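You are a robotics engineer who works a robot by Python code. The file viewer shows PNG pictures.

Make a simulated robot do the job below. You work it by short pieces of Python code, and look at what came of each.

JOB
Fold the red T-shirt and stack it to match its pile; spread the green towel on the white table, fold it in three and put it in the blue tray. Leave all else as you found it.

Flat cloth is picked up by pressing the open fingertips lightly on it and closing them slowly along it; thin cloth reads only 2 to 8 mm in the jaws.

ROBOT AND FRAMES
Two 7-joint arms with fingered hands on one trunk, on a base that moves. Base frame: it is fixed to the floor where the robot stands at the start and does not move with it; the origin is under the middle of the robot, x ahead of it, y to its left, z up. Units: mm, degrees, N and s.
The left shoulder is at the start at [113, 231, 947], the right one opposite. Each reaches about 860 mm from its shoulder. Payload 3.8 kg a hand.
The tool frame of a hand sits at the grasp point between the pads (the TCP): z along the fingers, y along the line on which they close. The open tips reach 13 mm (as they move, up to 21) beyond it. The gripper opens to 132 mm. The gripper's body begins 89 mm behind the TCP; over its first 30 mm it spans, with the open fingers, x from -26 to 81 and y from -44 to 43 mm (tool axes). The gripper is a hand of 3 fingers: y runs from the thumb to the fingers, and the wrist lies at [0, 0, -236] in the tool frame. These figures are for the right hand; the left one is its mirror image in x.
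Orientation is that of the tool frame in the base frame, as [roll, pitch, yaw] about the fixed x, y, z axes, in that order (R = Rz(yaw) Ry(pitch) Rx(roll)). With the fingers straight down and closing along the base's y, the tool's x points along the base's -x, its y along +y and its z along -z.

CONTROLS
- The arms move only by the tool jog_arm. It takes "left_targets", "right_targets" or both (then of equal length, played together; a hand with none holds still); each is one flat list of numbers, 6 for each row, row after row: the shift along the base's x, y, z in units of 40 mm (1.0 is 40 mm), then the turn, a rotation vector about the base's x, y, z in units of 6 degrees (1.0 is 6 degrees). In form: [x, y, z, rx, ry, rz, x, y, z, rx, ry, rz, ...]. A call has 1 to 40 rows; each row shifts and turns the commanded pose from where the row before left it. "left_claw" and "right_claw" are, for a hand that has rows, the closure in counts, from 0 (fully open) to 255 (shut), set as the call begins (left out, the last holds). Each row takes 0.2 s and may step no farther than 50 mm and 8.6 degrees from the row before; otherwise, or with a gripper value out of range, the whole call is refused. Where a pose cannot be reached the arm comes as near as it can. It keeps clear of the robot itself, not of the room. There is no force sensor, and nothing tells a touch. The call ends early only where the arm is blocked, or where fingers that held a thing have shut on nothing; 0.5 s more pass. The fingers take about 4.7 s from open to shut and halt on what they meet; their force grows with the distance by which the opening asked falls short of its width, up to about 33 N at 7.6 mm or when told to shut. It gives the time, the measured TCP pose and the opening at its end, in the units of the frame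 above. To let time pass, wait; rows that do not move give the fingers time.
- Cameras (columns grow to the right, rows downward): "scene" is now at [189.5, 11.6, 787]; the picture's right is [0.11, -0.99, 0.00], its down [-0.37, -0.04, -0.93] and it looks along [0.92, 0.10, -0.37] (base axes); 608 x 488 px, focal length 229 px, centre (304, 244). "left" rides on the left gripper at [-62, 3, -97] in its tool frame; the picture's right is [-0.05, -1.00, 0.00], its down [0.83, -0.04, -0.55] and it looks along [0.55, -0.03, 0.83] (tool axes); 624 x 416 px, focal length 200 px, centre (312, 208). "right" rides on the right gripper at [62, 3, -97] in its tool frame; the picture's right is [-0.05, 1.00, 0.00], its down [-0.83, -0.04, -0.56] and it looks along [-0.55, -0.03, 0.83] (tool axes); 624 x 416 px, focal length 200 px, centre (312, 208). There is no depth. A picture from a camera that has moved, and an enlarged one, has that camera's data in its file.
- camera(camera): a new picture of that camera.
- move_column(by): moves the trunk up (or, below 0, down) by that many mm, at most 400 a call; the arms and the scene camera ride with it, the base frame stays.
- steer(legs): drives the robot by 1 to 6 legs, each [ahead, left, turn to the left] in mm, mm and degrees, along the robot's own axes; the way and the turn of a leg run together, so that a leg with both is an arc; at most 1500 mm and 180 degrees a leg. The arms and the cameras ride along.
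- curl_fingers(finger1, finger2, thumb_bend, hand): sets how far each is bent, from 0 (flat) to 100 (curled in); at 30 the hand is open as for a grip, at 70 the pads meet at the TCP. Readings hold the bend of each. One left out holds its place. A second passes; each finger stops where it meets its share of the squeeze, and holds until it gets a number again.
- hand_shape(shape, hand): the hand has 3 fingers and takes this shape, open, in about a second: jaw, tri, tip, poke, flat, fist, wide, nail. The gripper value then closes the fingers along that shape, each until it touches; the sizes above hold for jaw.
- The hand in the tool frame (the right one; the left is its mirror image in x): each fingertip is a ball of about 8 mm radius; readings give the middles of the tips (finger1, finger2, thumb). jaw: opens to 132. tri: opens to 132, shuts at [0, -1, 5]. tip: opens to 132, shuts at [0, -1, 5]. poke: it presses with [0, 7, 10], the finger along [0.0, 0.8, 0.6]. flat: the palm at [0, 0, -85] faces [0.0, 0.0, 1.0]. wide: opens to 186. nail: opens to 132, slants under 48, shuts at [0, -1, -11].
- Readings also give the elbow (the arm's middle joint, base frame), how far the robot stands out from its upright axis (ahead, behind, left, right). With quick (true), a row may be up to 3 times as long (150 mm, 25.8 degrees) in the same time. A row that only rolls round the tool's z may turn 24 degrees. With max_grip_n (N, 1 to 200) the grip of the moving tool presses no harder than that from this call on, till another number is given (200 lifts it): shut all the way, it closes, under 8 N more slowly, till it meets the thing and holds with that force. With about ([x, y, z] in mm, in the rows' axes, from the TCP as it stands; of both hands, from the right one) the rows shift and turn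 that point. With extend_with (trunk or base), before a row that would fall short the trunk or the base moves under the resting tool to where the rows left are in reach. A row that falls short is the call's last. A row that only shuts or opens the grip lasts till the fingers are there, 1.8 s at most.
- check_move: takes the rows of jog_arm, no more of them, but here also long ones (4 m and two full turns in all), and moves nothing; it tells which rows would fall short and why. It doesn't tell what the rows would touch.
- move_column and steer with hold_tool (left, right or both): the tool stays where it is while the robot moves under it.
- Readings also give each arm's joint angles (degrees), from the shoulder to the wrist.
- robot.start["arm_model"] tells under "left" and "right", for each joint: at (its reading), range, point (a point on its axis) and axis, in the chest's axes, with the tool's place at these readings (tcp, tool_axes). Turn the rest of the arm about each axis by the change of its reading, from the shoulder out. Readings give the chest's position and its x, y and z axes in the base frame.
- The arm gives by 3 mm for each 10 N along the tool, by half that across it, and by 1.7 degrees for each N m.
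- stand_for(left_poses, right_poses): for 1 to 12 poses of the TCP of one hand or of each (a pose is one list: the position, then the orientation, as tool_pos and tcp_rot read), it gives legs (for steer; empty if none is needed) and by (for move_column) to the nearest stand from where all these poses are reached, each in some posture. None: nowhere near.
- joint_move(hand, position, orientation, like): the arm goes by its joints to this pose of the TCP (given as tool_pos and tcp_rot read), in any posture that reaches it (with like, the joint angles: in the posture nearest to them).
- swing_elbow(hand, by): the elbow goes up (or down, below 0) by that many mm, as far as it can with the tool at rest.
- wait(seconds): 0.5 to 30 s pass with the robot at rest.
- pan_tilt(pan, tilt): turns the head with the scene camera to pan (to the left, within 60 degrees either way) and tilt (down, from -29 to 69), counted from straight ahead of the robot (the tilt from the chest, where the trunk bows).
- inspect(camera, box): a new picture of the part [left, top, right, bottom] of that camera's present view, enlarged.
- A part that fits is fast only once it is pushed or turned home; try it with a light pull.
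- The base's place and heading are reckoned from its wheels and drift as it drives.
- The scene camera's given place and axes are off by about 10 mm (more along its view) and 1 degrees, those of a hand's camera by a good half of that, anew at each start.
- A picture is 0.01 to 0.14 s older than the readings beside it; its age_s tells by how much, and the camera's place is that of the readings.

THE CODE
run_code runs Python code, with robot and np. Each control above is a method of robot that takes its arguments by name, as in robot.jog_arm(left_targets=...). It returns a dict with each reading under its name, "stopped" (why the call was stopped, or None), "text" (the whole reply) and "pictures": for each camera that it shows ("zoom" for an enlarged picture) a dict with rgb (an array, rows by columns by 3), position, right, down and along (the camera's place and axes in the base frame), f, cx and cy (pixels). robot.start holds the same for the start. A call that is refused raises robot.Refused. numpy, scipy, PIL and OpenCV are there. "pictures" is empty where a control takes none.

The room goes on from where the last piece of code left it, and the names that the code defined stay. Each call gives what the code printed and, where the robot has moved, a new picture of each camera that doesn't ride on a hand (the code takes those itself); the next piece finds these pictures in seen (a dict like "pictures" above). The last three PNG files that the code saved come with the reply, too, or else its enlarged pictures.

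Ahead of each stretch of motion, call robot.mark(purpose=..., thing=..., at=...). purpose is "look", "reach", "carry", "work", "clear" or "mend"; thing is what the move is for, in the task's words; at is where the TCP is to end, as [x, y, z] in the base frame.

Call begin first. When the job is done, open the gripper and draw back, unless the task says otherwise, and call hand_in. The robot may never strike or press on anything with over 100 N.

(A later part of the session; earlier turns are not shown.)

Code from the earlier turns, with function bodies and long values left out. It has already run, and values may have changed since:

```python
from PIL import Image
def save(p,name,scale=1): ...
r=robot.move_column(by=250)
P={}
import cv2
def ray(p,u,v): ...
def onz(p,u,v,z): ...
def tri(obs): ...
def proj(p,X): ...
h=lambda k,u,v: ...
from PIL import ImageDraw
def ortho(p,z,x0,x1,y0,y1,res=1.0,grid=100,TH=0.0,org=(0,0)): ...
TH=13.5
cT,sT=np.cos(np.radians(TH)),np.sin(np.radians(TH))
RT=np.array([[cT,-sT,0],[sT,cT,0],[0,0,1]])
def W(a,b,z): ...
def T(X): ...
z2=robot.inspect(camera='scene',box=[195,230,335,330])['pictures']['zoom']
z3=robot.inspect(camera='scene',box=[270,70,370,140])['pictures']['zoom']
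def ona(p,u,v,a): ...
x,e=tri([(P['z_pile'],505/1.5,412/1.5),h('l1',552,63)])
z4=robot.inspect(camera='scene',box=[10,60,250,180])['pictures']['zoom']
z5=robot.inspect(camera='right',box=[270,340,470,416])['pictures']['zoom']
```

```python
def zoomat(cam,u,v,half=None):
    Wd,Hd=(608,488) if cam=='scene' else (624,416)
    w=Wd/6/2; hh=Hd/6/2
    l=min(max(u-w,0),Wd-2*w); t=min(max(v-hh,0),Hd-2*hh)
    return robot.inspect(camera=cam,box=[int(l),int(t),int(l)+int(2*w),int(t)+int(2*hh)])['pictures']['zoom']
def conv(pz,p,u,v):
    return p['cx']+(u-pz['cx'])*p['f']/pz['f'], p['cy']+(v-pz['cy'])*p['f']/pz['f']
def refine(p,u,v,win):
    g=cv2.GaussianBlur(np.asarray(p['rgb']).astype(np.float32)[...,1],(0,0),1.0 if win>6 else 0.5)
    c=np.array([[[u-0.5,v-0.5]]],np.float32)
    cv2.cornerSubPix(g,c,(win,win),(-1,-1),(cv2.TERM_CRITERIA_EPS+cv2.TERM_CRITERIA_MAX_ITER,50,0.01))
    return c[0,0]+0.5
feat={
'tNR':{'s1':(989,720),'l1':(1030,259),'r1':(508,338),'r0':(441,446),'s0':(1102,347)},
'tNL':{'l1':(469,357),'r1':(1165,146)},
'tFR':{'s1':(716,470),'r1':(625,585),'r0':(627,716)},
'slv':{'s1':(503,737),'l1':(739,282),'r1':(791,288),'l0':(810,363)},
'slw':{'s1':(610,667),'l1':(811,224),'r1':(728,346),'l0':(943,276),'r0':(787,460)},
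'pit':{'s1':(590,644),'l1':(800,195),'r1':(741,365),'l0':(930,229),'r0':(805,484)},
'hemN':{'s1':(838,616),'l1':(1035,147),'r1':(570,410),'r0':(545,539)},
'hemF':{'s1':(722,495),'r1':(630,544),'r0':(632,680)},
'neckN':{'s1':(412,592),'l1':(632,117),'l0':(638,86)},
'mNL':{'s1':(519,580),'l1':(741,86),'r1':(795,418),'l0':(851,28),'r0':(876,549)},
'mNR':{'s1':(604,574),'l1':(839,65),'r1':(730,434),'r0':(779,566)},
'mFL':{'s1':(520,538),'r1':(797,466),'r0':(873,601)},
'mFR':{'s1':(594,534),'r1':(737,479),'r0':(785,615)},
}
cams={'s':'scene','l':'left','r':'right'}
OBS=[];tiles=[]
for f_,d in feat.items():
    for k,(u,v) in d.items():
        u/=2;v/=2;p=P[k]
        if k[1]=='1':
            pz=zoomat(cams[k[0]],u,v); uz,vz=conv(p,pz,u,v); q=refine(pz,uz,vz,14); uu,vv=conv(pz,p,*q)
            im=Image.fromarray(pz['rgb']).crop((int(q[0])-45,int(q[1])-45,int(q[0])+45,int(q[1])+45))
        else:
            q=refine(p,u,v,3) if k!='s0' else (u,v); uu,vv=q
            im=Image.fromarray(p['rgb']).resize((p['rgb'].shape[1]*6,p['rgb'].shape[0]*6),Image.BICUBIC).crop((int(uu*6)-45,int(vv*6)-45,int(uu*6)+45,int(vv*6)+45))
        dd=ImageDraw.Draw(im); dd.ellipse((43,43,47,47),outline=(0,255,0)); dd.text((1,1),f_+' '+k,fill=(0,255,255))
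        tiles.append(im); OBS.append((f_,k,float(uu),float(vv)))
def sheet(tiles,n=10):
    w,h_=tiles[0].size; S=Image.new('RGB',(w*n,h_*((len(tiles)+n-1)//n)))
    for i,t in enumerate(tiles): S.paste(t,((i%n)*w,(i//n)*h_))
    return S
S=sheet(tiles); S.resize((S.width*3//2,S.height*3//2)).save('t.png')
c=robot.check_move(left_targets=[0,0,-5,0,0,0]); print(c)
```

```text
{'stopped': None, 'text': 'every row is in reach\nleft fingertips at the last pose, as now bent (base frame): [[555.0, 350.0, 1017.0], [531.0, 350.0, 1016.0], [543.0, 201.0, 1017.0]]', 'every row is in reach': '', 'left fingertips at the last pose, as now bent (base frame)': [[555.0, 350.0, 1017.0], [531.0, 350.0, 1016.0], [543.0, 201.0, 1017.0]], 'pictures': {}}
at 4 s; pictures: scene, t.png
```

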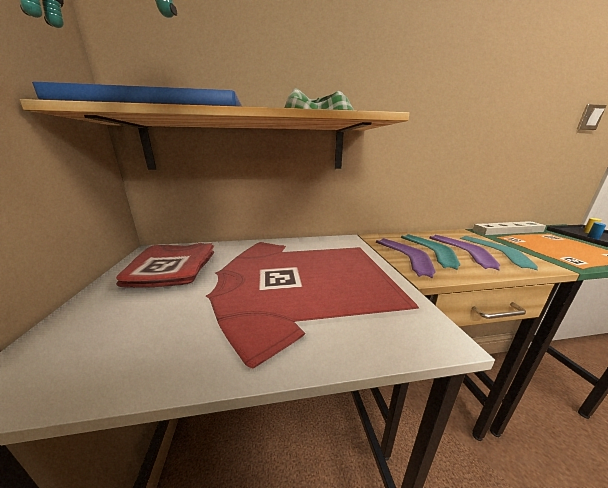

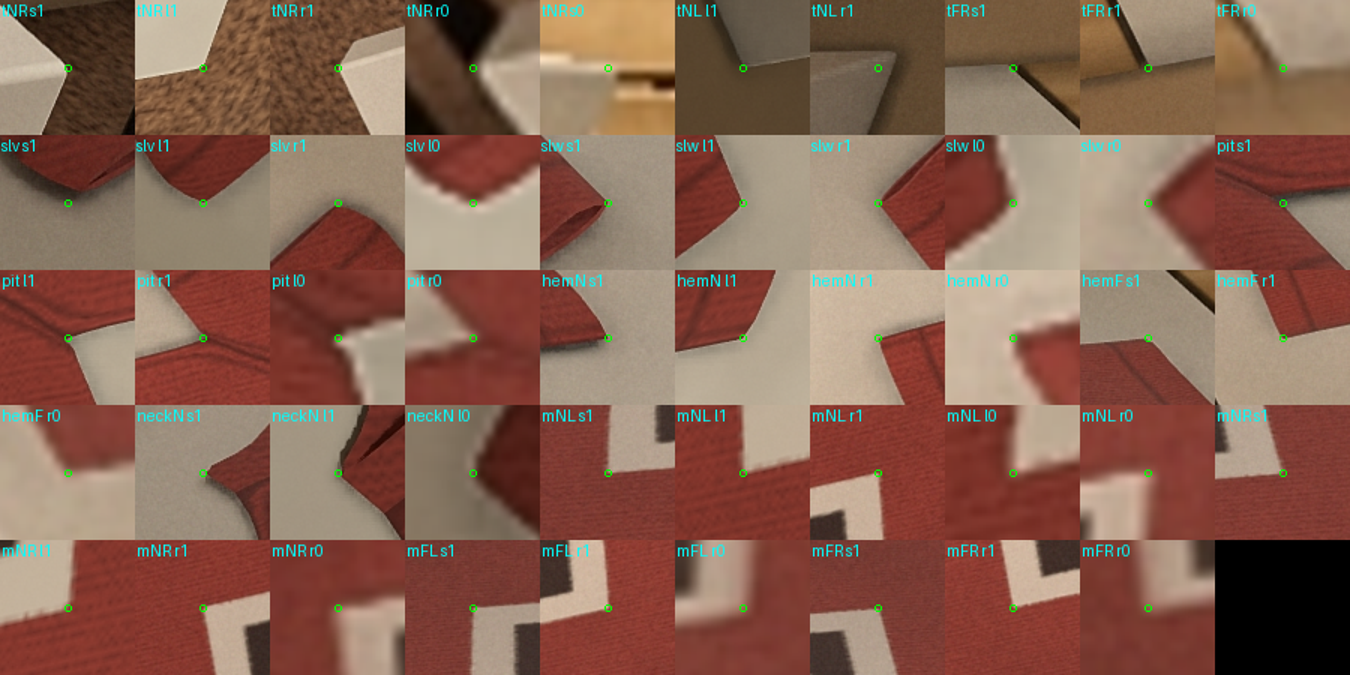

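```python
from scipy.optimize import least_squares
from scipy.spatial.transform import Rotation as Rot
OB=[]
for f_,k,u,v in OBS:
    if (f_,k)==('slv','s1'): u+=8/6; v-=9/6
    if (f_,k)==('tNL','r1'): u+=12/6; v-=8/6
    if (f_,k)==('tNL','l1'): u+=4/6; v-=1/6
    if (f_,k)==('tNR','s0'): u+=5/6
    OB.append((f_,k,u,v))
def corr(p,x):
    Rc=np.stack([p['right'],p['down'],p['along']],1).astype(float)
    U,_,Vt=np.linalg.svd(Rc); Rc=U@Vt
    R2=Rc@Rot.from_rotvec(np.radians(x[3:6])).as_matrix()
    q=dict(p); q['position']=np.array(p['position'])+Rc@x[:3]; q['right'],q['down'],q['along']=R2.T
    return q
names=list(feat); keys=['s0','s1','l0','l1','r0','r1']
X0=np.array([tri([(P[k],u,v) for f2,k,u,v in OB if f2==f_])[0] for f_ in names])
def unpack(x): return x[:18].reshape(3,6),x[18:54].reshape(6,6),x[54],x[55:].reshape(-1,3)
def res(x):
    m,e,zt,X=unpack(x); r=[]
    Q={k:corr(P[k],m['slr'.index(k[0])]+e[i]) for i,k in enumerate(keys)}
    for f_,k,u,v in OB:
        r+=list((proj(Q[k],X[names.index(f_)])-[u,v])/(0.3 if k[1]=='1' else 0.5))
    r+=list(m[0]/[6,6,10,.7,.7,.7])+list(m[1]/[4,4,5,.4,.4,.4])+list(m[2]/[4,4,5,.4,.4,.4])
    r+=list((e/[1.5,1.5,1.5,.15,.15,.15]).ravel())
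    for i,f_ in enumerate(names):
        r.append((X[i,2]-zt)/0.5 if f_[0]=='t' else (X[i,2]-zt-3)/1.5)
    return np.array(r)
sol=least_squares(res,np.r_[np.zeros(54),758,X0.ravel()],loss='soft_l1')
m,e,zt,X=unpack(sol.x); np.set_printoptions(suppress=True,precision=2,linewidth=160)
print(m,'\n',e,'\nzt',zt,'cost',sol.cost, 'sd zt',np.sqrt(np.linalg.inv(sol.jac.T@sol.jac)[54,54]))
for n_,x in zip(names,X): print(n_,T(x))
CAL={'scene':m[0]+e[1],'left':m[1].copy(),'right':m[2].copy()}
```

```text
[[-4.4  -0.19  4.58  0.18  1.45  0.21]
 [-0.84  3.68 -1.95 -0.14  0.3  -0.17]
 [-2.83 -0.2   7.17 -0.4   0.11  0.39]] 
 [[ 0.26  0.24 -0.22 -0.01  0.02  0.02]
 [-0.5  -0.25  0.32  0.02  0.   -0.01]
 [-0.09  0.44 -0.14 -0.02  0.04 -0.03]
 [-0.03 -0.04 -0.02  0.   -0.01  0.01]
 [-0.15 -0.06  0.08 -0.11  0.04 -0.01]
 [-0.18  0.03  0.3   0.05 -0.03  0.05]] 
zt 762.7703791325907 cost 13.430474658059438 sd zt 4.530408988602291
tNR [ 436.7 -377.2  762.8]
tNL [434.3 406.8 762.8]
tFR [1035.5 -376.2  762.7]
slv [474.5   2.3 766.1]
slw [531.9 -88.1 767.5]
pit [566.9 -72.4 764.1]
hemN [ 569.7 -334.6  765.8]
hemF [ 902.6 -334.6  766.3]
neckN [681.3 118.2 764.3]
mNL [685.5  -3.5 766.3]
mNR [ 685.8 -103.9  766.4]
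mFL [786.4  -2.9 765.7]
mFR [ 787.3 -103.3  765.8]
at 4 s; pictures: none, as the robot has not moved
```

```python
AM=robot.start['arm_model']
def rotm(ax,deg):
    ax=np.asarray(ax,float); return Rot.from_rotvec(ax/np.linalg.norm(ax)*np.radians(deg)).as_matrix()
def fk_chest(hand,q):
    M=AM[hand]; R=np.eye(3); t=np.zeros(3); pts=[]; axs=[]
    for i in range(7):
        p=np.array(M['point'][i]); ax=np.array(M['axis'][i])
        pts.append(R@p+t); axs.append(R@ax)
        Ri=rotm(ax,q[i]-M['at'][i]); t=R@(p-Ri@p)+t; R=R@Ri
    return R@np.array(M['tcp'])+t, R@np.array(M['tool_axes']).T, np.array(pts), np.array(axs)
def fk(hand,q,ch):
    cp,cR=ch; p,R,pts,axs=fk_chest(hand,q)
    return cp+cR@p, cR@R, cp+pts@cR.T, axs@cR.T
def chest(r): return np.array(r['chest position'],float), np.array(r['chest axes'],float).T
def rpy2R(rpy): return Rot.from_euler('xyz',rpy,degrees=True).as_matrix()
def R2rpy(R): return Rot.from_matrix(R).as_euler('xyz',degrees=True)
def ik(hand,pos,R,q0,ch,iters=60):
    rng=np.array(AM[hand]['range']); q=np.array(q0,float)
    for it in range(iters):
        p,Rc,pts,axs=fk(hand,q,ch)
        e=np.r_[pos-p,200*Rot.from_matrix(R@Rc.T).as_rotvec()]
        if np.linalg.norm(e)<0.3: break
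        J=np.vstack([np.cross(axs,p-pts).T,200*axs.T])
        mg=np.minimum(q-rng[:,0],rng[:,1]-q); w=np.clip(mg/20,0.03,1)
        Jw=J*w; dq=w*(Jw.T@np.linalg.solve(Jw@Jw.T+25*np.eye(6),e))
        dq=np.degrees(dq); dq*=min(1,10/np.abs(dq).max())
        q=np.clip(q+dq,rng[:,0]+1,rng[:,1]-1)
    return q,np.linalg.norm(e),pts
cur=robot.camera(camera='scene'); print(cur.keys())
cur=r
for hd in ('left','right'):
    p,R_,pts,_=fk(hd,cur[hd+'_joint angles'],chest(cur)); print(p,cur[hd+'_tool_pos'],R2rpy(R_),pts[3],cur[hd+'_elbow'],pts[1])
def ori(yaw=0,tilt=0,side=0,hyaw=0):
    # table-frame: y_tool along +a turned by yaw; tilt: fingers toward +a (of heading hyaw); side: fingers toward +b
    R0=np.array([[0,1,0],[1,0,0],[0,0,-1]],float)  # cols x=+b,y=+a,z=-z
    Rz=rotm([0,0,1],hyaw)
    return RT@Rz@rotm([1,0,0],side)@rotm([0,1,0],-tilt)@Rz.T@rotm([0,0,1],yaw)@R0
def chest_at(a,b,hd=0,z=1179.7,pitch=8.46,dx=-8.7):
    Rz=RT@rotm([0,0,1],hd); return W(a,b,0)+Rz@np.array([dx,0,z]), Rz@rotm([0,1,0],pitch)
for a0 in (130,170):
    ch=chest_at(a0,-115)
    for hd,b in (('left',70),('right',-308)):
        q=cur[hd+'_joint angles']; print(a0,hd)
        for a,z,t in [(643,1000,0),(643,780,0),(560,950,15),(450,1150,20),(640,970,20),(830,790,20),(830,790,10)]:
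            q,e_,pts=ik(hd,W(a,b,z),ori(0,t),q,ch); print('  ',a,z,t,'err %.1f'%e_,q.round(0),'elb',T(pts[3]),'wr',T(pts[5]))
```

```text
dict_keys(['stopped', 'text', 'taken', 'pictures'])
[ 545.18  274.93 1217.46] [545.1, 275.2, 1217.8] [179.9    0.09 179.93] [ 313.5   136.06 1324.34] [311.9, 136.0, 1324.9] [  28.85  233.28 1204.7 ]
[ 360.03  -93.2  1192.6 ] [359.9, -93.5, 1192.2] [ 179.96   -0.25 -179.55] [ 311.54 -359.43 1301.62] [311.1, -359.0, 1302.0] [  30.8  -235.25 1198.78]
130 left
   643 1000 0 err 37.8 [  93.  -22.   73.   89.  -72. -114.  -38.] elb [ 423.7  -59.3 1124.8] wr [ 646.3  100.  1245.4]
   643 780 0 err 0.0 [  51.  -17.   34.   79.  -31. -107.  -14.] elb [356.6  12.1 952.6] wr [ 643.    69.9 1016.4]
   560 950 15 err 134.0 [  52.  -22.   28.  126.  -51. -114.  -37.] elb [349.  -18.  963.2] wr [ 494.   102.6 1195.3]
   450 1150 20 err 124.2 [ 121.  -22.   70.  142. -108. -114.  -79.] elb [ 396.8  -98.6 1256.1] wr [ 338.9  165.6 1383.8]
   640 970 20 err 44.7 [  60.  -22.   34.  111.  -41. -114.  -28.] elb [372.1 -25.5 990.9] wr [ 560.2   84.7 1195.7]
   830 790 20 err 0.1 [ 73.   0.  42.  30. -27. -67.  -2.] elb [ 452.8   72.9 1053.7] wr [ 749.    70.  1012.2]
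   830 790 10 err 20.0 [ 83.   6.  67.  10. -50. -65.   1.] elb [ 468.    78.9 1089.2] wr [ 759.6   73.5 1022.9]
130 right
   643 1000 0 err 0.0 [  74.   47.  -40.   89.   77. -112.   51.] elb [ 443.3 -505.4 1133.3] wr [ 642.9 -308.1 1236.3]
   643 780 0 err 0.0 [  48.   27.  -27.   79.   41. -103.   33.] elb [ 384.6 -451.8  971.5] wr [ 642.9 -308.  1016.3]
   560 950 15 err 0.0 [  52.   48.  -29.  124.   60. -112.   63.] elb [ 379.6 -546.8 1043.2] wr [ 498.8 -308.1 1178.3]
   450 1150 20 err 0.0 [  87.   68.  -28.  138.  106. -113.   91.] elb [ 389.  -578.6 1246.1] wr [ 369.1 -308.1 1372. ]
   640 970 20 err 0.0 [  55.   40.  -24.  110.   49. -112.   49.] elb [ 402.7 -508.2 1034.2] wr [ 559.1 -308.1 1192. ]
   830 790 20 err 0.0 [ 69.  12.  -6.  30.  16. -68.  11.] elb [ 455.2 -348.9 1049.6] wr [ 749. -308. 1012.]
   830 790 10 err 19.5 [ 81.  12. -11.   8.  25. -66.   7.] elb [ 469.6 -339.8 1085.8] wr [ 760.5 -309.3 1023.8]
170 left
   643 1000 0 err 88.7 [  94.  -22.   74.  100.  -77. -114.  -45.] elb [ 463.9  -59.6 1126.1] wr [ 642.8  140.5 1258.1]
   643 780 0 err 0.0 [  44.  -20.   30.   90.  -31. -111.  -17.] elb [364.1   1.5 933.1] wr [ 643.    69.9 1016.4]
   560 950 15 err 169.3 [  48.  -22.   22.  135.  -57. -114.  -42.] elb [373.3 -15.3 949. ] wr [ 489.    97.2 1200.7]
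   450 1150 20 err 122.0 [ 120.  -22.   62.  143. -118. -114.  -88.] elb [ 436.1  -99.6 1255. ] wr [ 359.4  150.1 1400.7]
   640 970 20 err 88.1 [  56.  -22.   30.  120.  -44. -114.  -32.] elb [398.9 -21.4 974.5] wr [ 557.9   93.6 1200.2]
   830 790 20 err 0.0 [ 63.  -8.  39.  55. -25. -78.  -8.] elb [451.7  42.7 997.3] wr [ 749.2   69.9 1012.2]
   830 790 10 err 0.1 [ 73.  -0.  41.  33. -27. -80.  -3.] elb [ 491.1   69.2 1051.4] wr [ 788.8   70.  1022.9]
170 right
   643 1000 0 err 0.0 [  72.   51.  -40.  100.   81. -112.   58.] elb [ 469.5 -527.7 1131. ] wr [ 642.9 -308.1 1236.3]
   643 780 0 err 0.0 [  43.   30.  -28.   91.   43. -105.   39.] elb [ 401.3 -474.9  959.8] wr [ 642.9 -308.1 1016.3]
   560 950 15 err 0.0 [  50.   51.  -31.  132.   63. -112.   70.] elb [ 409.  -562.7 1049.7] wr [ 498.8 -308.1 1178.3]
   450 1150 20 err 5.8 [  89.   68.  -24.  143.  114. -114.   99.] elb [ 430.  -575.7 1253.7] wr [ 374.4 -308.6 1376. ]
   640 970 20 err 0.0 [  53.   43.  -25.  119.   53. -114.   56.] elb [ 430.  -527.4 1035. ] wr [ 559.1 -308.1 1192. ]
   830 790 20 err 0.0 [ 57.   7.   6.  55.   3. -81.   8.] elb [ 453.8 -345.4  983.2] wr [ 749.1 -308.  1012. ]
   830 790 10 err 0.1 [ 69.   9.   7.  33.   5. -82.   6.] elb [ 492.  -338.1 1043.7] wr [ 788.7 -308.  1022.7]
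at 4 s; pictures: none, as the robot has not moved
```

```python
def C(p,cam): return corr(p,CAL[cam])
zp=C(P['z_pile'],'scene'); l1=C(P['l1'],'left'); l0=C(P['l0'],'left'); s0=C(P['s0'],'scene')
x,e_=tri([(zp,168/1.5,435/1.5),(l1,452/2,82/2),(l0,272/2,16/2)]);print('print NL',T(x),e_)
x,e_=tri([(zp,505/1.5,412/1.5),(l1,552/2,63/2)]);print('print NR',T(x),e_)
ortho(zp,800,660,1040,80,450,res=0.5,grid=50,TH=TH).save('o1.png')
ortho(l1,792,660,1040,80,450,res=0.5,grid=50,TH=TH).save('o2.png')
sheet([Image.open('o1.png'),Image.open('o2.png')],2).save('o.png')
def ik2(hand,pos,R,q0,ch,iters=150,kn=0.15):
    rng=np.array(AM[hand]['range']); q=np.array(q0,float); sg=1 if hand=='right' else -1
    pref=np.array([50,35,-20*sg,90,30*sg,-60,0]); wp=np.array([.2,1,.5,0,.2,.3,.1])
    for it in range(iters):
        p,Rc,pts,axs=fk(hand,q,ch)
        e=np.r_[pos-p,200*Rot.from_matrix(R@Rc.T).as_rotvec()]
        J=np.vstack([np.cross(axs,p-pts).T,200*axs.T])
        mg=np.minimum(q-rng[:,0],rng[:,1]-q); w=np.clip(mg/10,0.05,1)
        Jw=J*w; Ji=w[:,None]*(Jw.T@np.linalg.inv(Jw@Jw.T+25*np.eye(6)))
        g=wp*(pref-q)+np.clip(12-(q-rng[:,0]),0,None)*8-np.clip(12-(rng[:,1]-q),0,None)*8
        dq=np.degrees(Ji@e)+(np.eye(7)-Ji@J)@g*(kn if it<iters-20 else 0)
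        dq*=min(1,8/max(np.abs(dq).max(),1e-6))
        q=np.clip(q+dq,rng[:,0]+1,rng[:,1]-1)
    return q,np.linalg.norm(e),pts
for a0 in (110,135):
    ch=chest_at(a0,-125)
    for hd,b in (('left',70),('right',-310)):
        q=cur[hd+'_joint angles']; print(a0,hd)
        for a,z,t in [(643,1000,15),(643,780,0),(560,950,25),(450,1125,35),(450,1125,45),(640,960,30),(820,785,30),(820,785,20)]:
            q,e_,pts=ik2(hd,W(a,b,z),ori(0,t),q,ch); print('  ',a,z,t,'err %.1f'%e_,q.round(0),'elb',T(pts[3]),'wr',T(pts[5]))
```

```text
print NL [736.9 290.6 801.9] [1.9, 2.2, 0.4]
print NR [733.6 186.9 804.1] [0.5, 0.5]
110 left
   643 1000 15 err 0.0 [134. -22. 136. 100. -91. -68. -49.] elb [ 357.6 -120.8 1281. ] wr [ 581.9   70.  1228.4]
   643 780 0 err 0.0 [105. -17. 136.  73. -94. -61. -37.] elb [ 415.4  -62.1 1158.5] wr [ 643.1   70.  1016.4]
   560 950 25 err 82.4 [143. -22. 146. 129. -64. -59. -76.] elb [ 332.9 -132.  1308.8] wr [ 460.1  116.8 1202.1]
   450 1125 35 err 50.8 [169. -22. 146. 143. -86. -69. -76.] elb [ 230.5 -150.6 1384.8] wr [ 366.8  104.3 1307.7]
   450 1125 45 err 86.1 [169. -22. 146. 143. -70. -69. -87.] elb [ 230.5 -150.6 1384.8] wr [ 366.8  104.3 1307.7]
   640 960 30 err 35.9 [137. -22. 146. 114. -65. -53. -71.] elb [ 348.7 -126.5 1288.4] wr [ 524.3   90.6 1181.2]
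   820 785 30 err 0.0 [ 60.   6.   8.  45.   1. -64.   7.] elb [404.4 100.4 997.4] wr [701.8  69.9 989.8]
   820 785 20 err 1.6 [ 78.   9.  25.  11. -10. -59.   4.] elb [ 454.9   92.2 1104.2] wr [ 737.    70.1 1007.3]
110 right
   643 1000 15 err 0.0 [  69.   47.  -37.  100.   65. -105.   54.] elb [ 411.6 -527.8 1114. ] wr [ 581.8 -310.1 1228.2]
   643 780 0 err 0.0 [ 53.  27. -31.  73.  44. -99.  33.] elb [ 383.1 -455.7  990.2] wr [ 642.9 -310.1 1016.3]
   560 950 25 err 0.0 [  52.   50.  -34.  128.   51. -105.   65.] elb [ 355.5 -565.5 1049.1] wr [ 460.1 -310.1 1164.1]
   450 1125 35 err 32.8 [  81.   65.  -28.  143.   88. -114.   94.] elb [ 378.4 -584.2 1215. ] wr [ 345.4 -312.6 1335.6]
   450 1125 45 err 73.7 [  80.   66.  -29.  143.   79. -114.   97.] elb [ 373.2 -589.8 1212.2] wr [ 350.7 -315.1 1328.2]
   640 960 30 err 0.0 [  52.   40.  -27.  114.   39. -104.   50.] elb [ 370.  -523.3 1020. ] wr [ 521.8 -310.1 1164.6]
   820 785 30 err 0.0 [ 63.  19. -29.  44.  28. -61.  24.] elb [ 417.9 -398.6 1020.9] wr [ 701.8 -310.   989.6]
   820 785 20 err 2.0 [ 77.  13. -26.  14.  35. -59.  11.] elb [ 452.5 -331.8 1098.7] wr [ 736.2 -310.3 1006.9]
135 left
   643 1000 15 err 0.0 [141. -19. 145. 106. -94. -62. -52.] elb [ 368.2 -121.2 1313.7] wr [ 581.9   70.  1228.4]
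   643 780 0 err 0.0 [111. -16. 146.  81. -96. -55. -41.] elb [ 438.   -69.5 1183.6] wr [ 643.1   70.  1016.4]
   560 950 25 err 97.5 [145. -22. 146. 135. -62. -62. -80.] elb [ 351.7 -133.9 1315.9] wr [ 457.6  124.1 1208. ]
   450 1125 35 err 67.9 [169. -22. 146. 143. -87. -70. -78.] elb [ 255.5 -150.6 1384.8] wr [ 391.8  104.3 1307.7]
   450 1125 45 err 107.3 [169. -22. 146. 143. -72. -71. -88.] elb [ 255.5 -150.6 1384.8] wr [ 391.8  104.3 1307.7]
   640 960 30 err 57.5 [139. -22. 146. 120. -62. -55. -74.] elb [ 367.2 -128.9 1297.3] wr [ 524.   102.6 1190.9]
   820 785 30 err 0.0 [ 53.   7.   3.  57.   3. -70.   9.] elb [406.5 112.5 968.3] wr [701.8  69.9 989.7]
   820 785 20 err 0.0 [ 64.   6.  11.  41.   0. -74.   5.] elb [ 441.3   96.1 1015.8] wr [ 739.1   69.9 1007.2]
135 right
   643 1000 15 err 0.0 [  69.   50.  -38.  106.   67. -105.   58.] elb [ 428.5 -541.5 1117. ] wr [ 581.8 -310.1 1228.2]
   643 780 0 err 0.0 [  49.   29.  -31.   81.   45. -101.   37.] elb [ 393.1 -470.3  979.6] wr [ 642.9 -310.1 1016.3]
   560 950 25 err 0.0 [  52.   53.  -36.  133.   52. -105.   70.] elb [ 375.1 -575.8 1056.6] wr [ 460.1 -310.1 1164.1]
   450 1125 35 err 51.5 [  84.   66.  -27.  143.   94. -114.  100.] elb [ 402.2 -583.9 1226.9] wr [ 361.8 -313.7 1348.4]
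   450 1125 45 err 91.9 [  83.   67.  -28.  143.   85. -114.  103.] elb [ 396.5 -589.6 1228.1] wr [ 365.5 -315.7 1344.1]
   640 960 30 err 0.0 [  51.   43.  -29.  120.   42. -104.   55.] elb [ 388.  -538.8 1026.1] wr [ 521.8 -310.1 1164.6]
   820 785 30 err 0.0 [ 57.  22. -30.  57.  27. -66.  29.] elb [ 424.9 -422.5  999.5] wr [ 701.8 -310.   989.6]
   820 785 20 err 0.0 [ 66.  19. -28.  40.  33. -70.  21.] elb [ 452.7 -390.6 1036.9] wr [ 739.1 -310.  1007. ]
at 4 s; pictures: o1.png, o2.png, o.png
```

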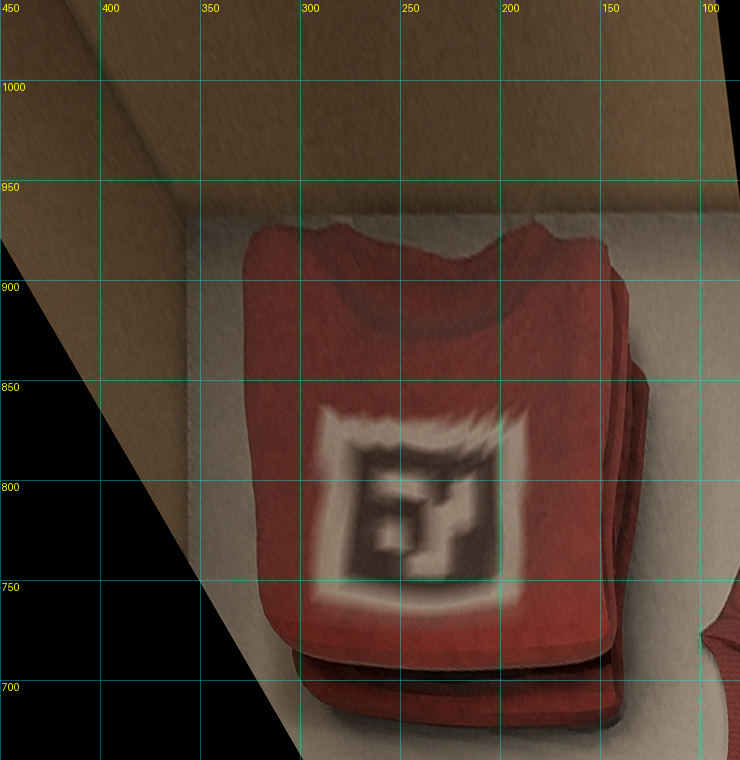

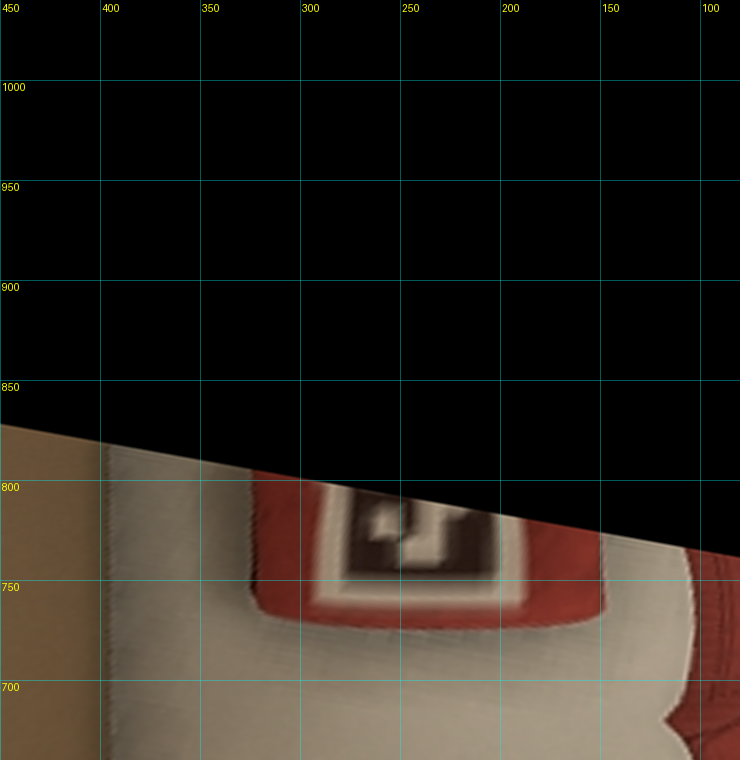

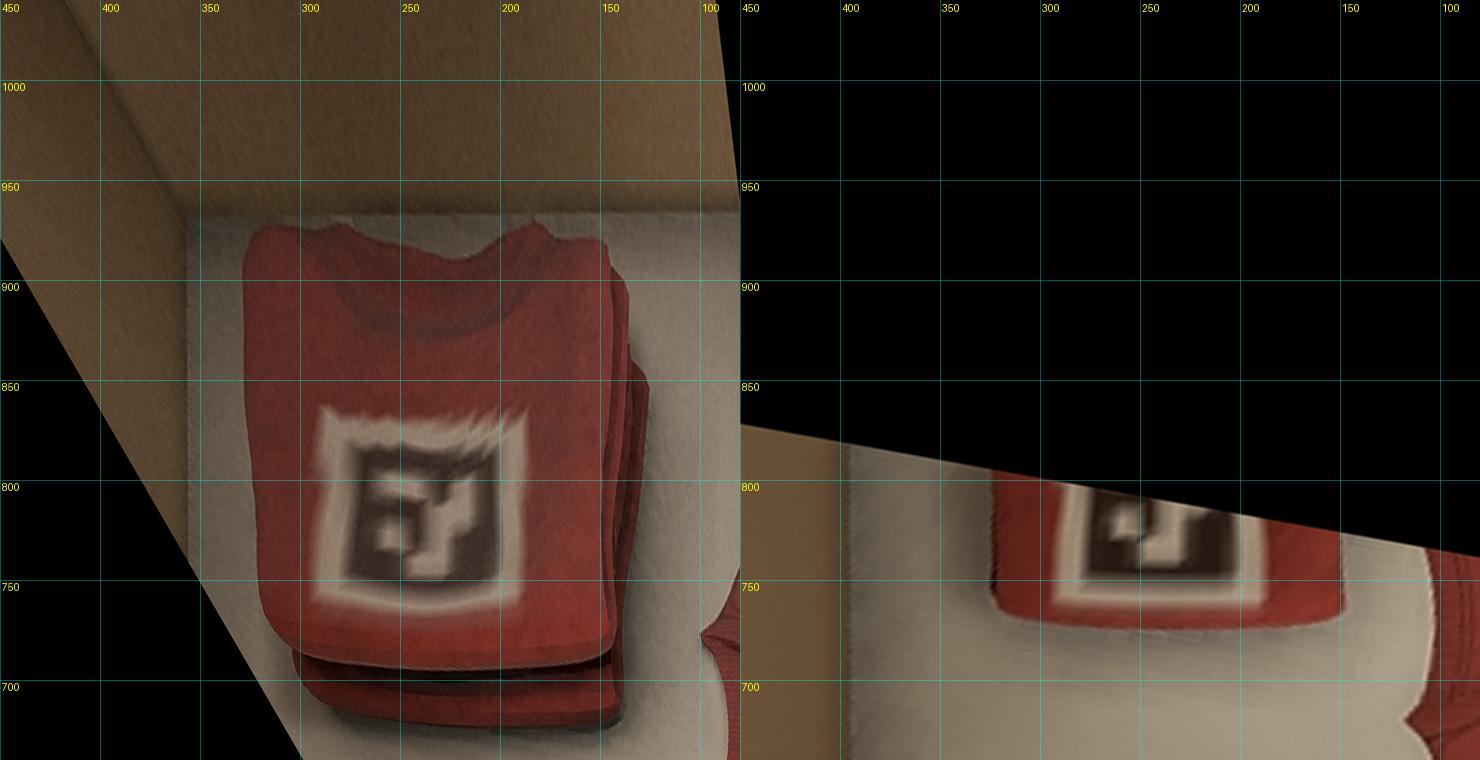

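```python
LOG=[]
def state(r,pr=True):
    global cur
    cur=r; LOG.append(r)
    if pr:
        print('t',r['time'],'stopped',r['stopped'],'base',r['robot x, y, heading'],'baseT',T([*r['robot x, y, heading'][:2],0])[:2],'trunk',r['trunk travel left (down, up)'],'out',r['stands out'])
        for hd in ('left','right'):
            R_=RT.T@rpy2R(r[hd+'_tcp_rot'])
            print(' ',hd,T(r[hd+'_tool_pos']),'z',R_[:,2].round(2),'y',R_[:,1].round(2),'w',r[hd+'_gripper_width'],'q',np.round(r[hd+'_joint angles']),'elb',T(r[hd+'_elbow']))
    return r
def leg_to(a,b,hd):
    x,y,h0=cur['robot x, y, heading']; tgt=W(a,b,0); dth=TH+hd-h0
    d=rotm([0,0,1],-(h0+dth/2))@np.array([tgt[0]-x,tgt[1]-y,0])
    k=1/np.sinc(np.radians(dth)/2/np.pi)
    return [float(d[0]*k),float(d[1]*k),float(dth)]
robot.mark(purpose="reach",thing="red T-shirt",at=W(645,70,800).tolist())
lg=leg_to(110,-145,0); print(lg)
r=state(robot.steer(legs=[lg]))
r=state(robot.pan_tilt(pan=5,tilt=35),False)
def snap(cam):
    return C(robot.camera(camera=cam)['pictures'][cam],cam)
P['s2']=snap('scene'); P['r2']=snap('right'); P['l2']=snap('left')
ortho(P['s2'],765,400,1060,-420,440,res=0.8,grid=50,TH=TH).save('o1.png')
ortho(P['l2'],765,400,1060,-420,440,res=0.8,grid=50,TH=TH).save('o2.png')
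save(P['r2'],'r.png',2)
```

```text
[129.82136391902606, -131.17035929889173, 13.4]
t 5.6 stopped None base [142.5, -118.6, 13.1] baseT [ 110.9 -148.6] trunk [-477.0, 5.0] out [630.0, 280.0, 360.0, 430.0]
  left [ 653.3  127.3 1221.7] z [ 0.01  0.   -1.  ] y [0. 1. 0.] w 132.0 q [ 125.    4.   97.   57.  -99. -115.   53.] elb [ 421.9  -11.8 1326. ]
  right [ 466.8 -240.8 1195.3] z [ 0.  0. -1.] y [-0.01  1.    0.  ] w 132.0 q [ 107.   51.  -50.  105.  115. -113.   -5.] elb [ 419.2 -506.9 1304.1]
at 7 s; pictures: scene, o1.png, o2.png, r.png
```

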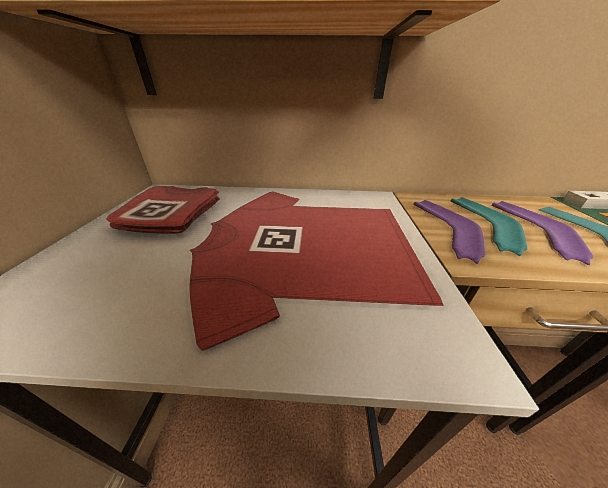

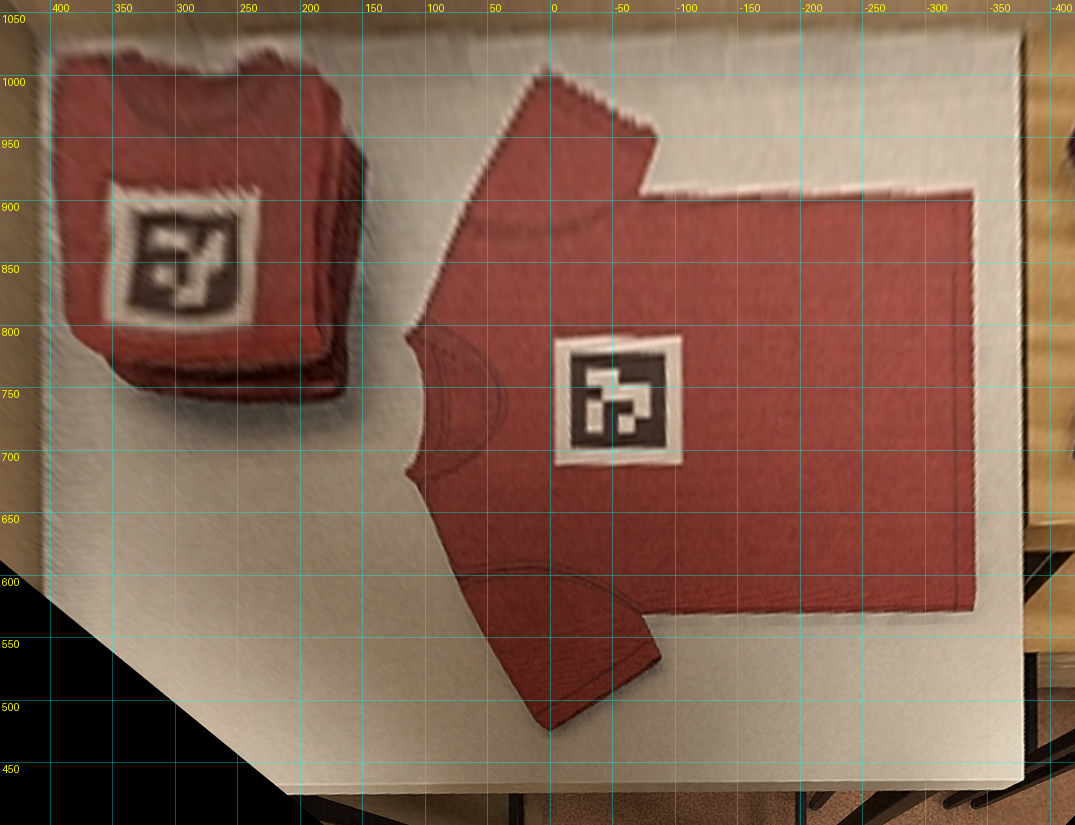

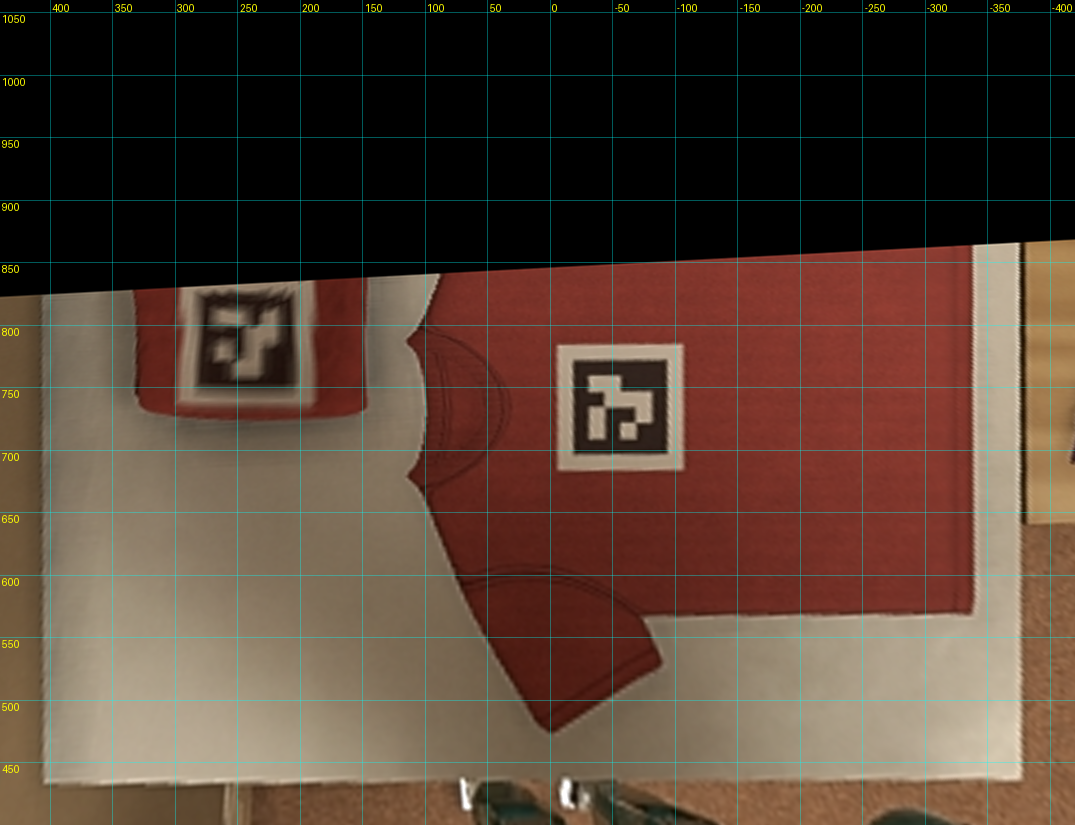

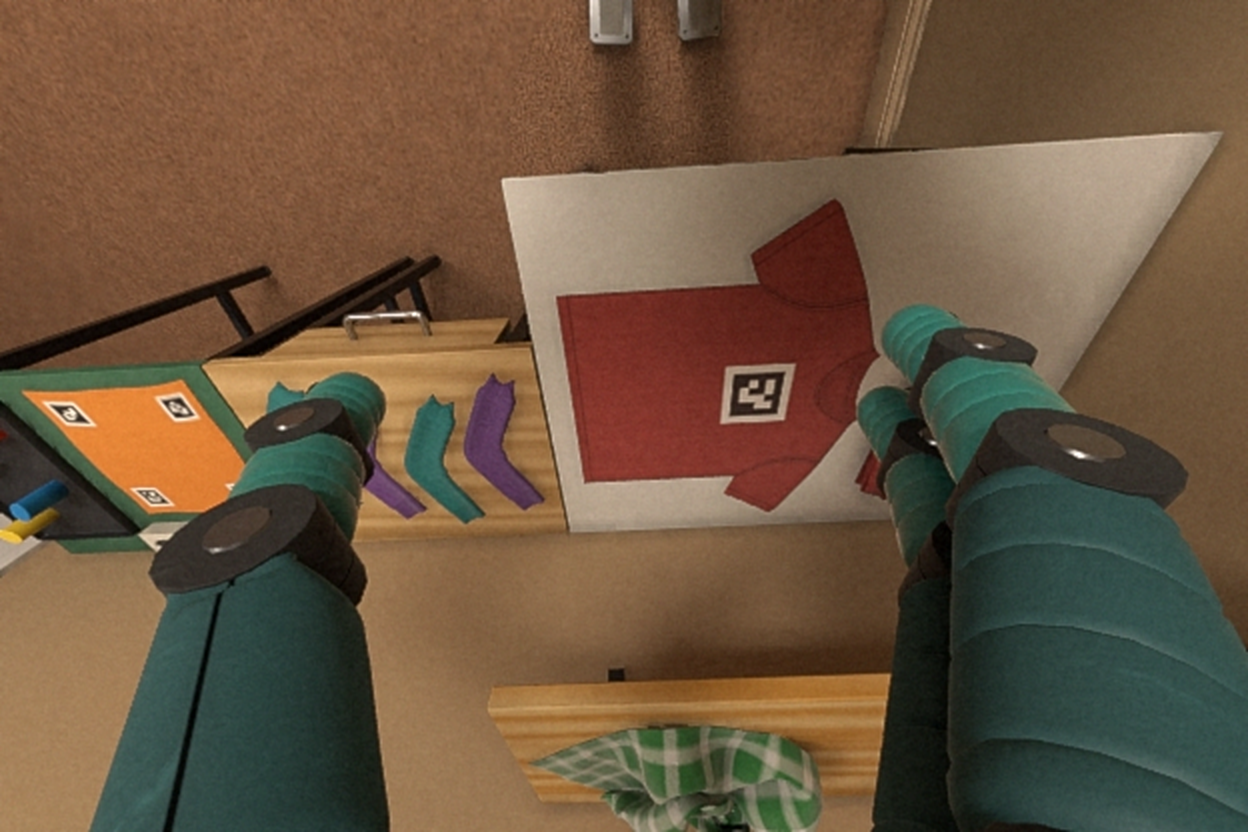

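```python
from scipy.interpolate import PchipInterpolator
from scipy.spatial.transform import Slerp
CMD={}
def sync(hands=('left','right')):
    for hd in hands: CMD[hd]=(np.array(cur[hd+'_tool_pos'],float),rpy2R(cur[hd+'_tcp_rot']))
sync()
def build(wps,vmax=38,wmax=7.5,nmin=1,ease=True,start=None):
    """wps: {hand:[(a,b,z,R),...]} same count per hand. returns {hand:[(p,R) per row]}"""
    st=start or CMD
    hs=list(wps); Ps={};Rs={}
    for hd in hs:
        Ps[hd]=np.array([st[hd][0]]+[W(*w[:3]) for w in wps[hd]])
        Rl=[st[hd][1]]
        for w in wps[hd]: Rl.append(w[3] if len(w)>3 and w[3] is not None else Rl[-1])
        Rs[hd]=Rot.from_matrix(np.array(Rl))
    seg=np.max([np.maximum(np.linalg.norm(np.diff(Ps[hd],axis=0),axis=1)/vmax,np.degrees((Rs[hd][1:]*Rs[hd][:-1].inv()).magnitude())/wmax) for hd in hs],0)
    seg=np.maximum(seg,1e-3); s=np.r_[0,np.cumsum(seg)]
    n=max(nmin,int(np.ceil(s[-1]))+(2 if ease and s[-1]>1.5 else 0))
    while True:
        w=np.ones(n)
        if ease and n>=4: w[0]=w[-1]=0.35; w[1]=w[-2]=0.75
        u=np.minimum(np.cumsum(w)/w.sum()*s[-1],s[-1]); out={}; ok=True
        for hd in hs:
            pp=PchipInterpolator(s,Ps[hd])(u); rr=Slerp(s,Rs[hd])(u).as_matrix()
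            out[hd]=list(zip(pp,rr)); rw=np.array(torows(st[hd],out[hd])).reshape(-1,6)
            if np.linalg.norm(rw[:,:3],axis=1).max()*40>49 or np.linalg.norm(rw[:,3:],axis=1).max()*6>8.4: ok=False
        if ok: return out
        n+=1
def torows(s0,seq):
    p,R=s0; rows=[]
    for p2,R2 in seq:
        rows+=list((p2-p)/40)+list(np.degrees(Rot.from_matrix(R2@R.T).as_rotvec())/6); p,R=p2,R2
    return [float(x) for x in rows]
def chk(wps,**k):
    seq=build(wps,**k); n=len(next(iter(seq.values())))
    if n>40:
        idx=np.unique(np.round(np.linspace(0,n-1,40)).astype(int)); seq={h_:[s_[i] for i in idx] for h_,s_ in seq.items()}
    c=robot.check_move(**{hd+'_targets':torows(CMD[hd],s_) for hd,s_ in seq.items()}); print(n,'rows:',c['text']); return c
def play(seq,claw=None,pr=True,**kw):
    n=len(next(iter(seq.values())))
    for i in range(0,n,40):
        a={hd+'_targets':torows(CMD[hd],s_[i:i+40]) for hd,s_ in seq.items()}
        if claw and i==0:
            for hd,c in claw.items(): a[hd+'_claw']=int(round(c))
        r=robot.jog_arm(**a,**kw)
        for hd,s_ in seq.items(): CMD[hd]=s_[i:i+40][-1]
        state(r,pr)
        err={hd:(T(np.array(r[hd+'_tool_pos'])-CMD[hd][0]),round(float(np.degrees(Rot.from_matrix(rpy2R(r[hd+'_tcp_rot'])@CMD[hd][1].T).magnitude())),1)) for hd in seq}
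        if pr: print('  err',err)
        extra=[l for l in r['text'].split('\n') if not any(l.startswith(x) for x in ('time','left_','right_','trunk travel','robot x','stands out','chest','head'))]
        if extra: print('  NOTE',extra)
        if r['stopped']: print('STOPPED',r['stopped']); break
    return r
def go(wps,claw=None,pr=True,kw={},**k): return play(build(wps,**k),claw,pr,**kw)
def both(L,Rr): return {'left':L,'right':Rr}
def plan1(b): return [(645,b,800,ori(0,0)),(645,b,780,ori(0,0)),(590,b,900,ori(0,8)),(450,b,1122,ori(0,20)),(500,b,1110,ori(0,22)),(650,b,950,ori(0,26)),(815,b,790,ori(0,30))]
chk({'left':plan1(68)}); chk({'right':plan1(-312)})
q=[50,28,30,78,-43,-100,-33]; ch=chest(cur)
for w in plan1(68):
    q,e_,pts=ik2('left',W(*w[:3]),w[3],q,ch); print(w[:3],'err %.1f'%e_,q.round(0),'elb',T(pts[3]),'wr',T(pts[5]))
```

```text
39 rows: left hand would fall short: row 24 (row 24: joint 1, 2 at its end (1 is at the shoulder); short by 10.0 mm and 1.0 degrees; another posture of the arm reaches the last pose; with extend_with the robot looks for a place from which the rows are in reach)
left fingertips at the last pose, as now bent (base frame): [[844.0, 260.0, 823.0], [838.0, 284.0, 823.0], [715.0, 242.0, 749.0]]
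39 rows: every row is in reach
right fingertips at the last pose, as now bent (base frame): [[927.0, -86.0, 823.0], [932.0, -109.0, 823.0], [804.0, -128.0, 749.0]]
(645, 68, 800) err 0.0 [  56.  -12.   38.   74.  -30. -108.  -16.] elb [361.4   1.4 968.9] wr [ 645.    67.9 1036.4]
(645, 68, 780) err 0.0 [  51.   -5.   25.   72.  -16. -108.   -7.] elb [354.8  38.9 950.3] wr [ 645.    67.9 1016.4]
(590, 68, 900) err 45.0 [  59.  -22.   44.  105.  -46. -114.  -34.] elb [345.5 -52.9 983.2] wr [ 557.8   87.1 1140.7]
(450, 68, 1122) err 119.8 [ 109.  -22.   65.  142.  -99. -114.  -79.] elb [ 391.9 -117.4 1203.7] wr [ 340.   133.  1358.9]
(500, 68, 1110) err 125.8 [ 103.  -22.   65.  136.  -87. -114.  -70.] elb [ 397.6 -108.5 1173.5] wr [ 384.2  133.5 1348.7]
(650, 68, 950) err 0.0 [  52.  -14.   27.  108.  -24. -114.  -19.] elb [343.7 -11.2 957.3] wr [ 546.4   67.9 1162.5]
(815, 68, 790) err 0.0 [ 58.   8.   8.  47.   2. -66.   5.] elb [398.5  90.  993. ] wr [696.8  67.9 994.8]
at 7 s; pictures: scene
```

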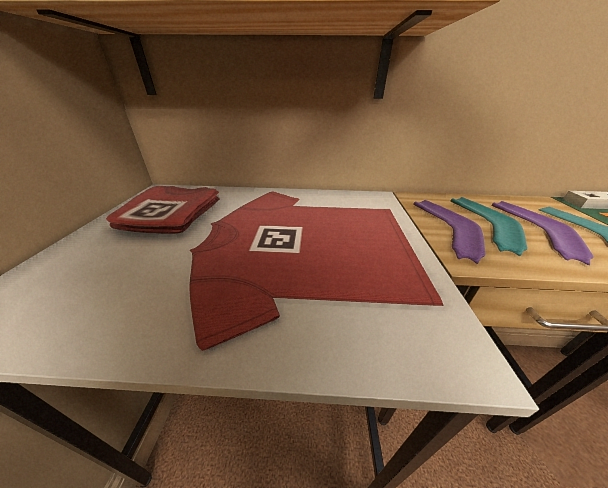

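```python
def ik2(hand,pos,R,q0,ch,iters=150,kn=0.15):
    rng=np.array(AM[hand]['range']); q=np.array(q0,float)
    pref=np.array([50,35,-20,90,30,-60,0]); wp=np.array([.2,1,.5,0,.2,.3,.1])
    for it in range(iters):
        p,Rc,pts,axs=fk(hand,q,ch)
        e=np.r_[pos-p,200*Rot.from_matrix(R@Rc.T).as_rotvec()]
        J=np.vstack([np.cross(axs,p-pts).T,200*axs.T])
        mg=np.minimum(q-rng[:,0],rng[:,1]-q); w=np.clip(mg/10,0.05,1)
        Jw=J*w; Ji=w[:,None]*(Jw.T@np.linalg.inv(Jw@Jw.T+25*np.eye(6)))
        g=wp*(pref-q)+np.clip(12-(q-rng[:,0]),0,None)*8-np.clip(12-(rng[:,1]-q),0,None)*8
        dq=np.degrees(Ji@e)+(np.eye(7)-Ji@J)@g*(kn if it<iters-20 else 0)
        dq*=min(1,8/max(np.abs(dq).max(),1e-6))
        q=np.clip(q+dq,rng[:,0]+1,rng[:,1]-1)
    return q,np.linalg.norm(e),pts
q=[50,28,-30,78,43,-100,33]; ch=chest(cur)
for w in [(630,68,880,ori(0,0))]+plan1(68):
    q,e_,pts=ik2('left',W(*w[:3]),w[3],q,ch); print(w[:3],'err %.1f'%e_,q.round(0),'elb',T(pts[3]),'wr',T(pts[5]))
qt,_,_=ik2('left',W(620,68,880),ori(0,0),[50,28,-30,78,43,-100,33],ch)
q0=np.array(cur['left_joint angles'])
for s_ in np.linspace(0,1,11):
    p,R_,pts,_=fk('left',q0+(qt-q0)*s_,ch); print(round(s_,1),T(p),(RT.T@R_[:,2]).round(2),'elb',T(pts[3]),'wr',T(pts[5]))
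```

```text
(630, 68, 880) err 0.0 [  60.   41.  -36.   85.   62. -105.   41.] elb [ 393.8  240.3 1053.3] wr [ 630.    67.9 1116.4]
(645, 68, 800) err 0.0 [  53.   30.  -28.   74.   46. -101.   31.] elb [379.6 200.6 998.7] wr [ 645.    67.9 1036.4]
(645, 68, 780) err 0.0 [ 52.  29. -29.  72.  45. -99.  30.] elb [376.1 196.7 992.1] wr [ 645.    67.9 1016.4]
(590, 68, 900) err 0.0 [  53.   47.  -33.  105.   60. -105.   51.] elb [ 363.2  277.3 1044.4] wr [ 557.1   67.9 1134.1]
(450, 68, 1122) err 0.0 [  81.   75.  -31.  138.  100. -106.   82.] elb [ 334.6  345.2 1237.3] wr [ 369.1   68.  1344.1]
(500, 68, 1110) err 0.0 [  78.   72.  -33.  132.   90. -106.   75.] elb [ 348.2  337.4 1215.7] wr [ 411.4   68.  1329.2]
(650, 68, 950) err 0.0 [  50.   41.  -23.  108.   42. -104.   43.] elb [ 362.9  256.  1019.4] wr [ 546.3   67.9 1162.5]
(815, 68, 790) err 0.0 [ 60.  23. -27.  48.  30. -62.  22.] elb [ 409.4  147.7 1017.7] wr [696.8  67.9 994.7]
0.0 [ 654.8  126.9 1221.5] [ 0.01  0.   -1.  ] elb [ 422.7  -12.7 1326.5] wr [ 652.9  126.  1457.9]
0.1 [ 681.   176.6 1228.1] [ 0.19 -0.   -0.98] elb [ 439.3   15.8 1304.7] wr [ 637.3  177.1 1460.5]
0.2 [ 703.1  220.7 1244.5] [ 0.35  0.05 -0.93] elb [ 451.7   43.7 1280.5] wr [ 619.3  208.8 1465.2]
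0.3 [ 722.   250.8 1266.2] [ 0.5   0.13 -0.86] elb [ 459.9   70.9 1254.2] wr [ 604.3  220.7 1469.1]
0.4 [ 739.9  259.5 1284.8] [ 0.61  0.19 -0.77] elb [ 463.8   97.3 1226.2] wr [ 596.5  214.5 1467.3]
0.5 [ 758.2  244.2 1288.1] [ 0.68  0.21 -0.7 ] elb [ 463.4  123.1 1197. ] wr [ 598.   193.8 1454.5]
0.6 [ 774.5  208.4 1264.1] [ 0.71  0.19 -0.68] elb [ 458.5  148.3 1166.9] wr [ 607.8  163.8 1425.6]
0.7 [ 780.7  161.3 1204.6] [ 0.67  0.13 -0.73] elb [ 448.9  173.2 1136.5] wr [ 621.8  130.6 1376.8]
0.8 [ 764.4  115.5 1110.6] [ 0.55  0.06 -0.83] elb [ 434.2  198.  1106.7] wr [ 633.7  100.3 1307. ]
0.9 [713.   82.2 995. ] [ 0.33  0.02 -0.94] elb [ 414.4  222.7 1078.3] wr [ 635.6   78.2 1218.4]
1.0 [620.  68. 880.] [-0. -0. -1.] elb [ 389.3  247.3 1052.6] wr [ 620.    67.9 1116.4]
at 7 s; pictures: none, as the robot has not moved
```

```python
robot.mark(purpose="reach",thing="red T-shirt",at=W(645,68,800).tolist())
def cw(w): return 255*(1-w/132)
wp=both([(590,68,880,ori(0,0))],[(645,-312,830,ori(0,0))])
chk(wp)
r=go(wp,claw={'left':cw(46),'right':cw(46)})
print(r['left_fingertips'],r['right_fingertips'],r['left_bend'])
ch=chest(cur)
qt,_,_=ik2('left',W(645,68,830),ori(0,0),[50,28,-30,78,43,-100,33],ch); print(qt)
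q0=np.array(cur['left_joint angles'])
for s_ in np.linspace(0,1,11):
    p,R_,pts,_=fk('left',q0+(qt-q0)*s_,ch); print(round(s_,1),T(p),(RT.T@R_[:,2]).round(2),'elb',T(pts[3]),'wr',T(pts[5]))
```

```text
15 rows: every row is in reach
left fingertips at the last pose, as now bent (base frame): [[632.0, 209.0, 876.0], [627.0, 233.0, 876.0], [485.0, 186.0, 877.0]]
right fingertips at the last pose, as now bent (base frame): [[768.0, -124.0, 825.0], [774.0, -147.0, 825.0], [626.0, -170.0, 827.0]]
t 10.2 stopped None base [146.4, -119.0, 13.3] baseT [ 114.6 -149.9] trunk [-477.0, 5.0] out [600.0, 280.0, 320.0, 430.0]
  left [590.4  67.9 880.5] z [ 0. -0. -1.] y [1. 0. 0.] w 44.7 q [117. -24. 132.  96. -90. -73. -49.] elb [ 381.5 -127.7 1205.1]
  right [ 645.5 -311.7  830.7] z [-0.  0. -1.] y [ 1.  0. -0.] w 46.8 q [ 83.  44. -83.  75.  88. -74.  49.] elb [ 435.4 -507.6 1151. ]
  err {'left': (array([ 0.4, -0.1,  0.5]), 0.2), 'right': (array([0.5, 0.3, 0.7]), 0.2)}
  NOTE ["left joints allow a turn about the tool's z of: [120.0, -220.0]", "right joints allow a turn about the tool's z of: [120.0, -220.0]"]
[[-11.6, 31.2, 5.2], [12.4, 31.2, 5.5], [-0.2, -31.6, 4.1]] [[11.8, 31.0, 4.8], [-12.0, 29.9, 5.0], [0.0, -32.9, 4.1]] [56.0, 56.0, 56.0]
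[  54.99   32.95  -29.77   76.56   49.91 -103.5    33.07]
0.0 [590.4  67.3 880.2] [ 0. -0. -1.] elb [ 382.  -127.9 1204.9] wr [ 589.9   68.1 1116.6]
0.1 [668.6 131.3 943.2] [ 0.28  0.   -0.96] elb [ 407.9  -94.8 1195.9] wr [ 603.2  130.3 1170.4]
0.2 [ 726.3  193.3 1022.9] [ 0.52  0.06 -0.85] elb [ 428.2  -60.  1183.3] wr [ 604.1  178.4 1224.7]
0.3 [ 764.2  235.  1109. ] [ 0.7   0.12 -0.7 ] elb [ 442.7  -24.5 1167.4] wr [ 599.   206.3 1275.7]
0.4 [ 788.2  243.6 1185.3] [ 0.82  0.13 -0.56] elb [ 451.4   10.8 1149. ] wr [ 595.   211.6 1317.8]
0.5 [ 804.8  216.9 1232.5] [ 0.88  0.09 -0.47] elb [ 454.5   45.4 1128.4] wr [ 597.3  196.  1343.8]
0.6 [ 816.1  165.1 1233.9] [ 0.88  0.   -0.48] elb [ 452.1   79.2 1106.1] wr [ 608.2  164.9 1346.4]
0.7 [ 816.7  106.8 1181.9] [ 0.81 -0.09 -0.58] elb [ 444.2  112.2 1082.8] wr [ 625.8  126.9 1320. ]
0.8 [ 795.3   62.6 1082.7] [ 0.64 -0.12 -0.76] elb [ 430.7  144.8 1059.1] wr [ 644.    92.1 1262. ]
0.9 [740.   48.  955.9] [ 0.36 -0.09 -0.93] elb [ 411.5  177.1 1036.2] wr [ 653.8   69.9 1175. ]
1.0 [645.  68. 830.] [-0. -0. -1.] elb [ 386.4  209.4 1015.5] wr [ 645.    67.9 1066.4]
at 10 s; pictures: scene
```

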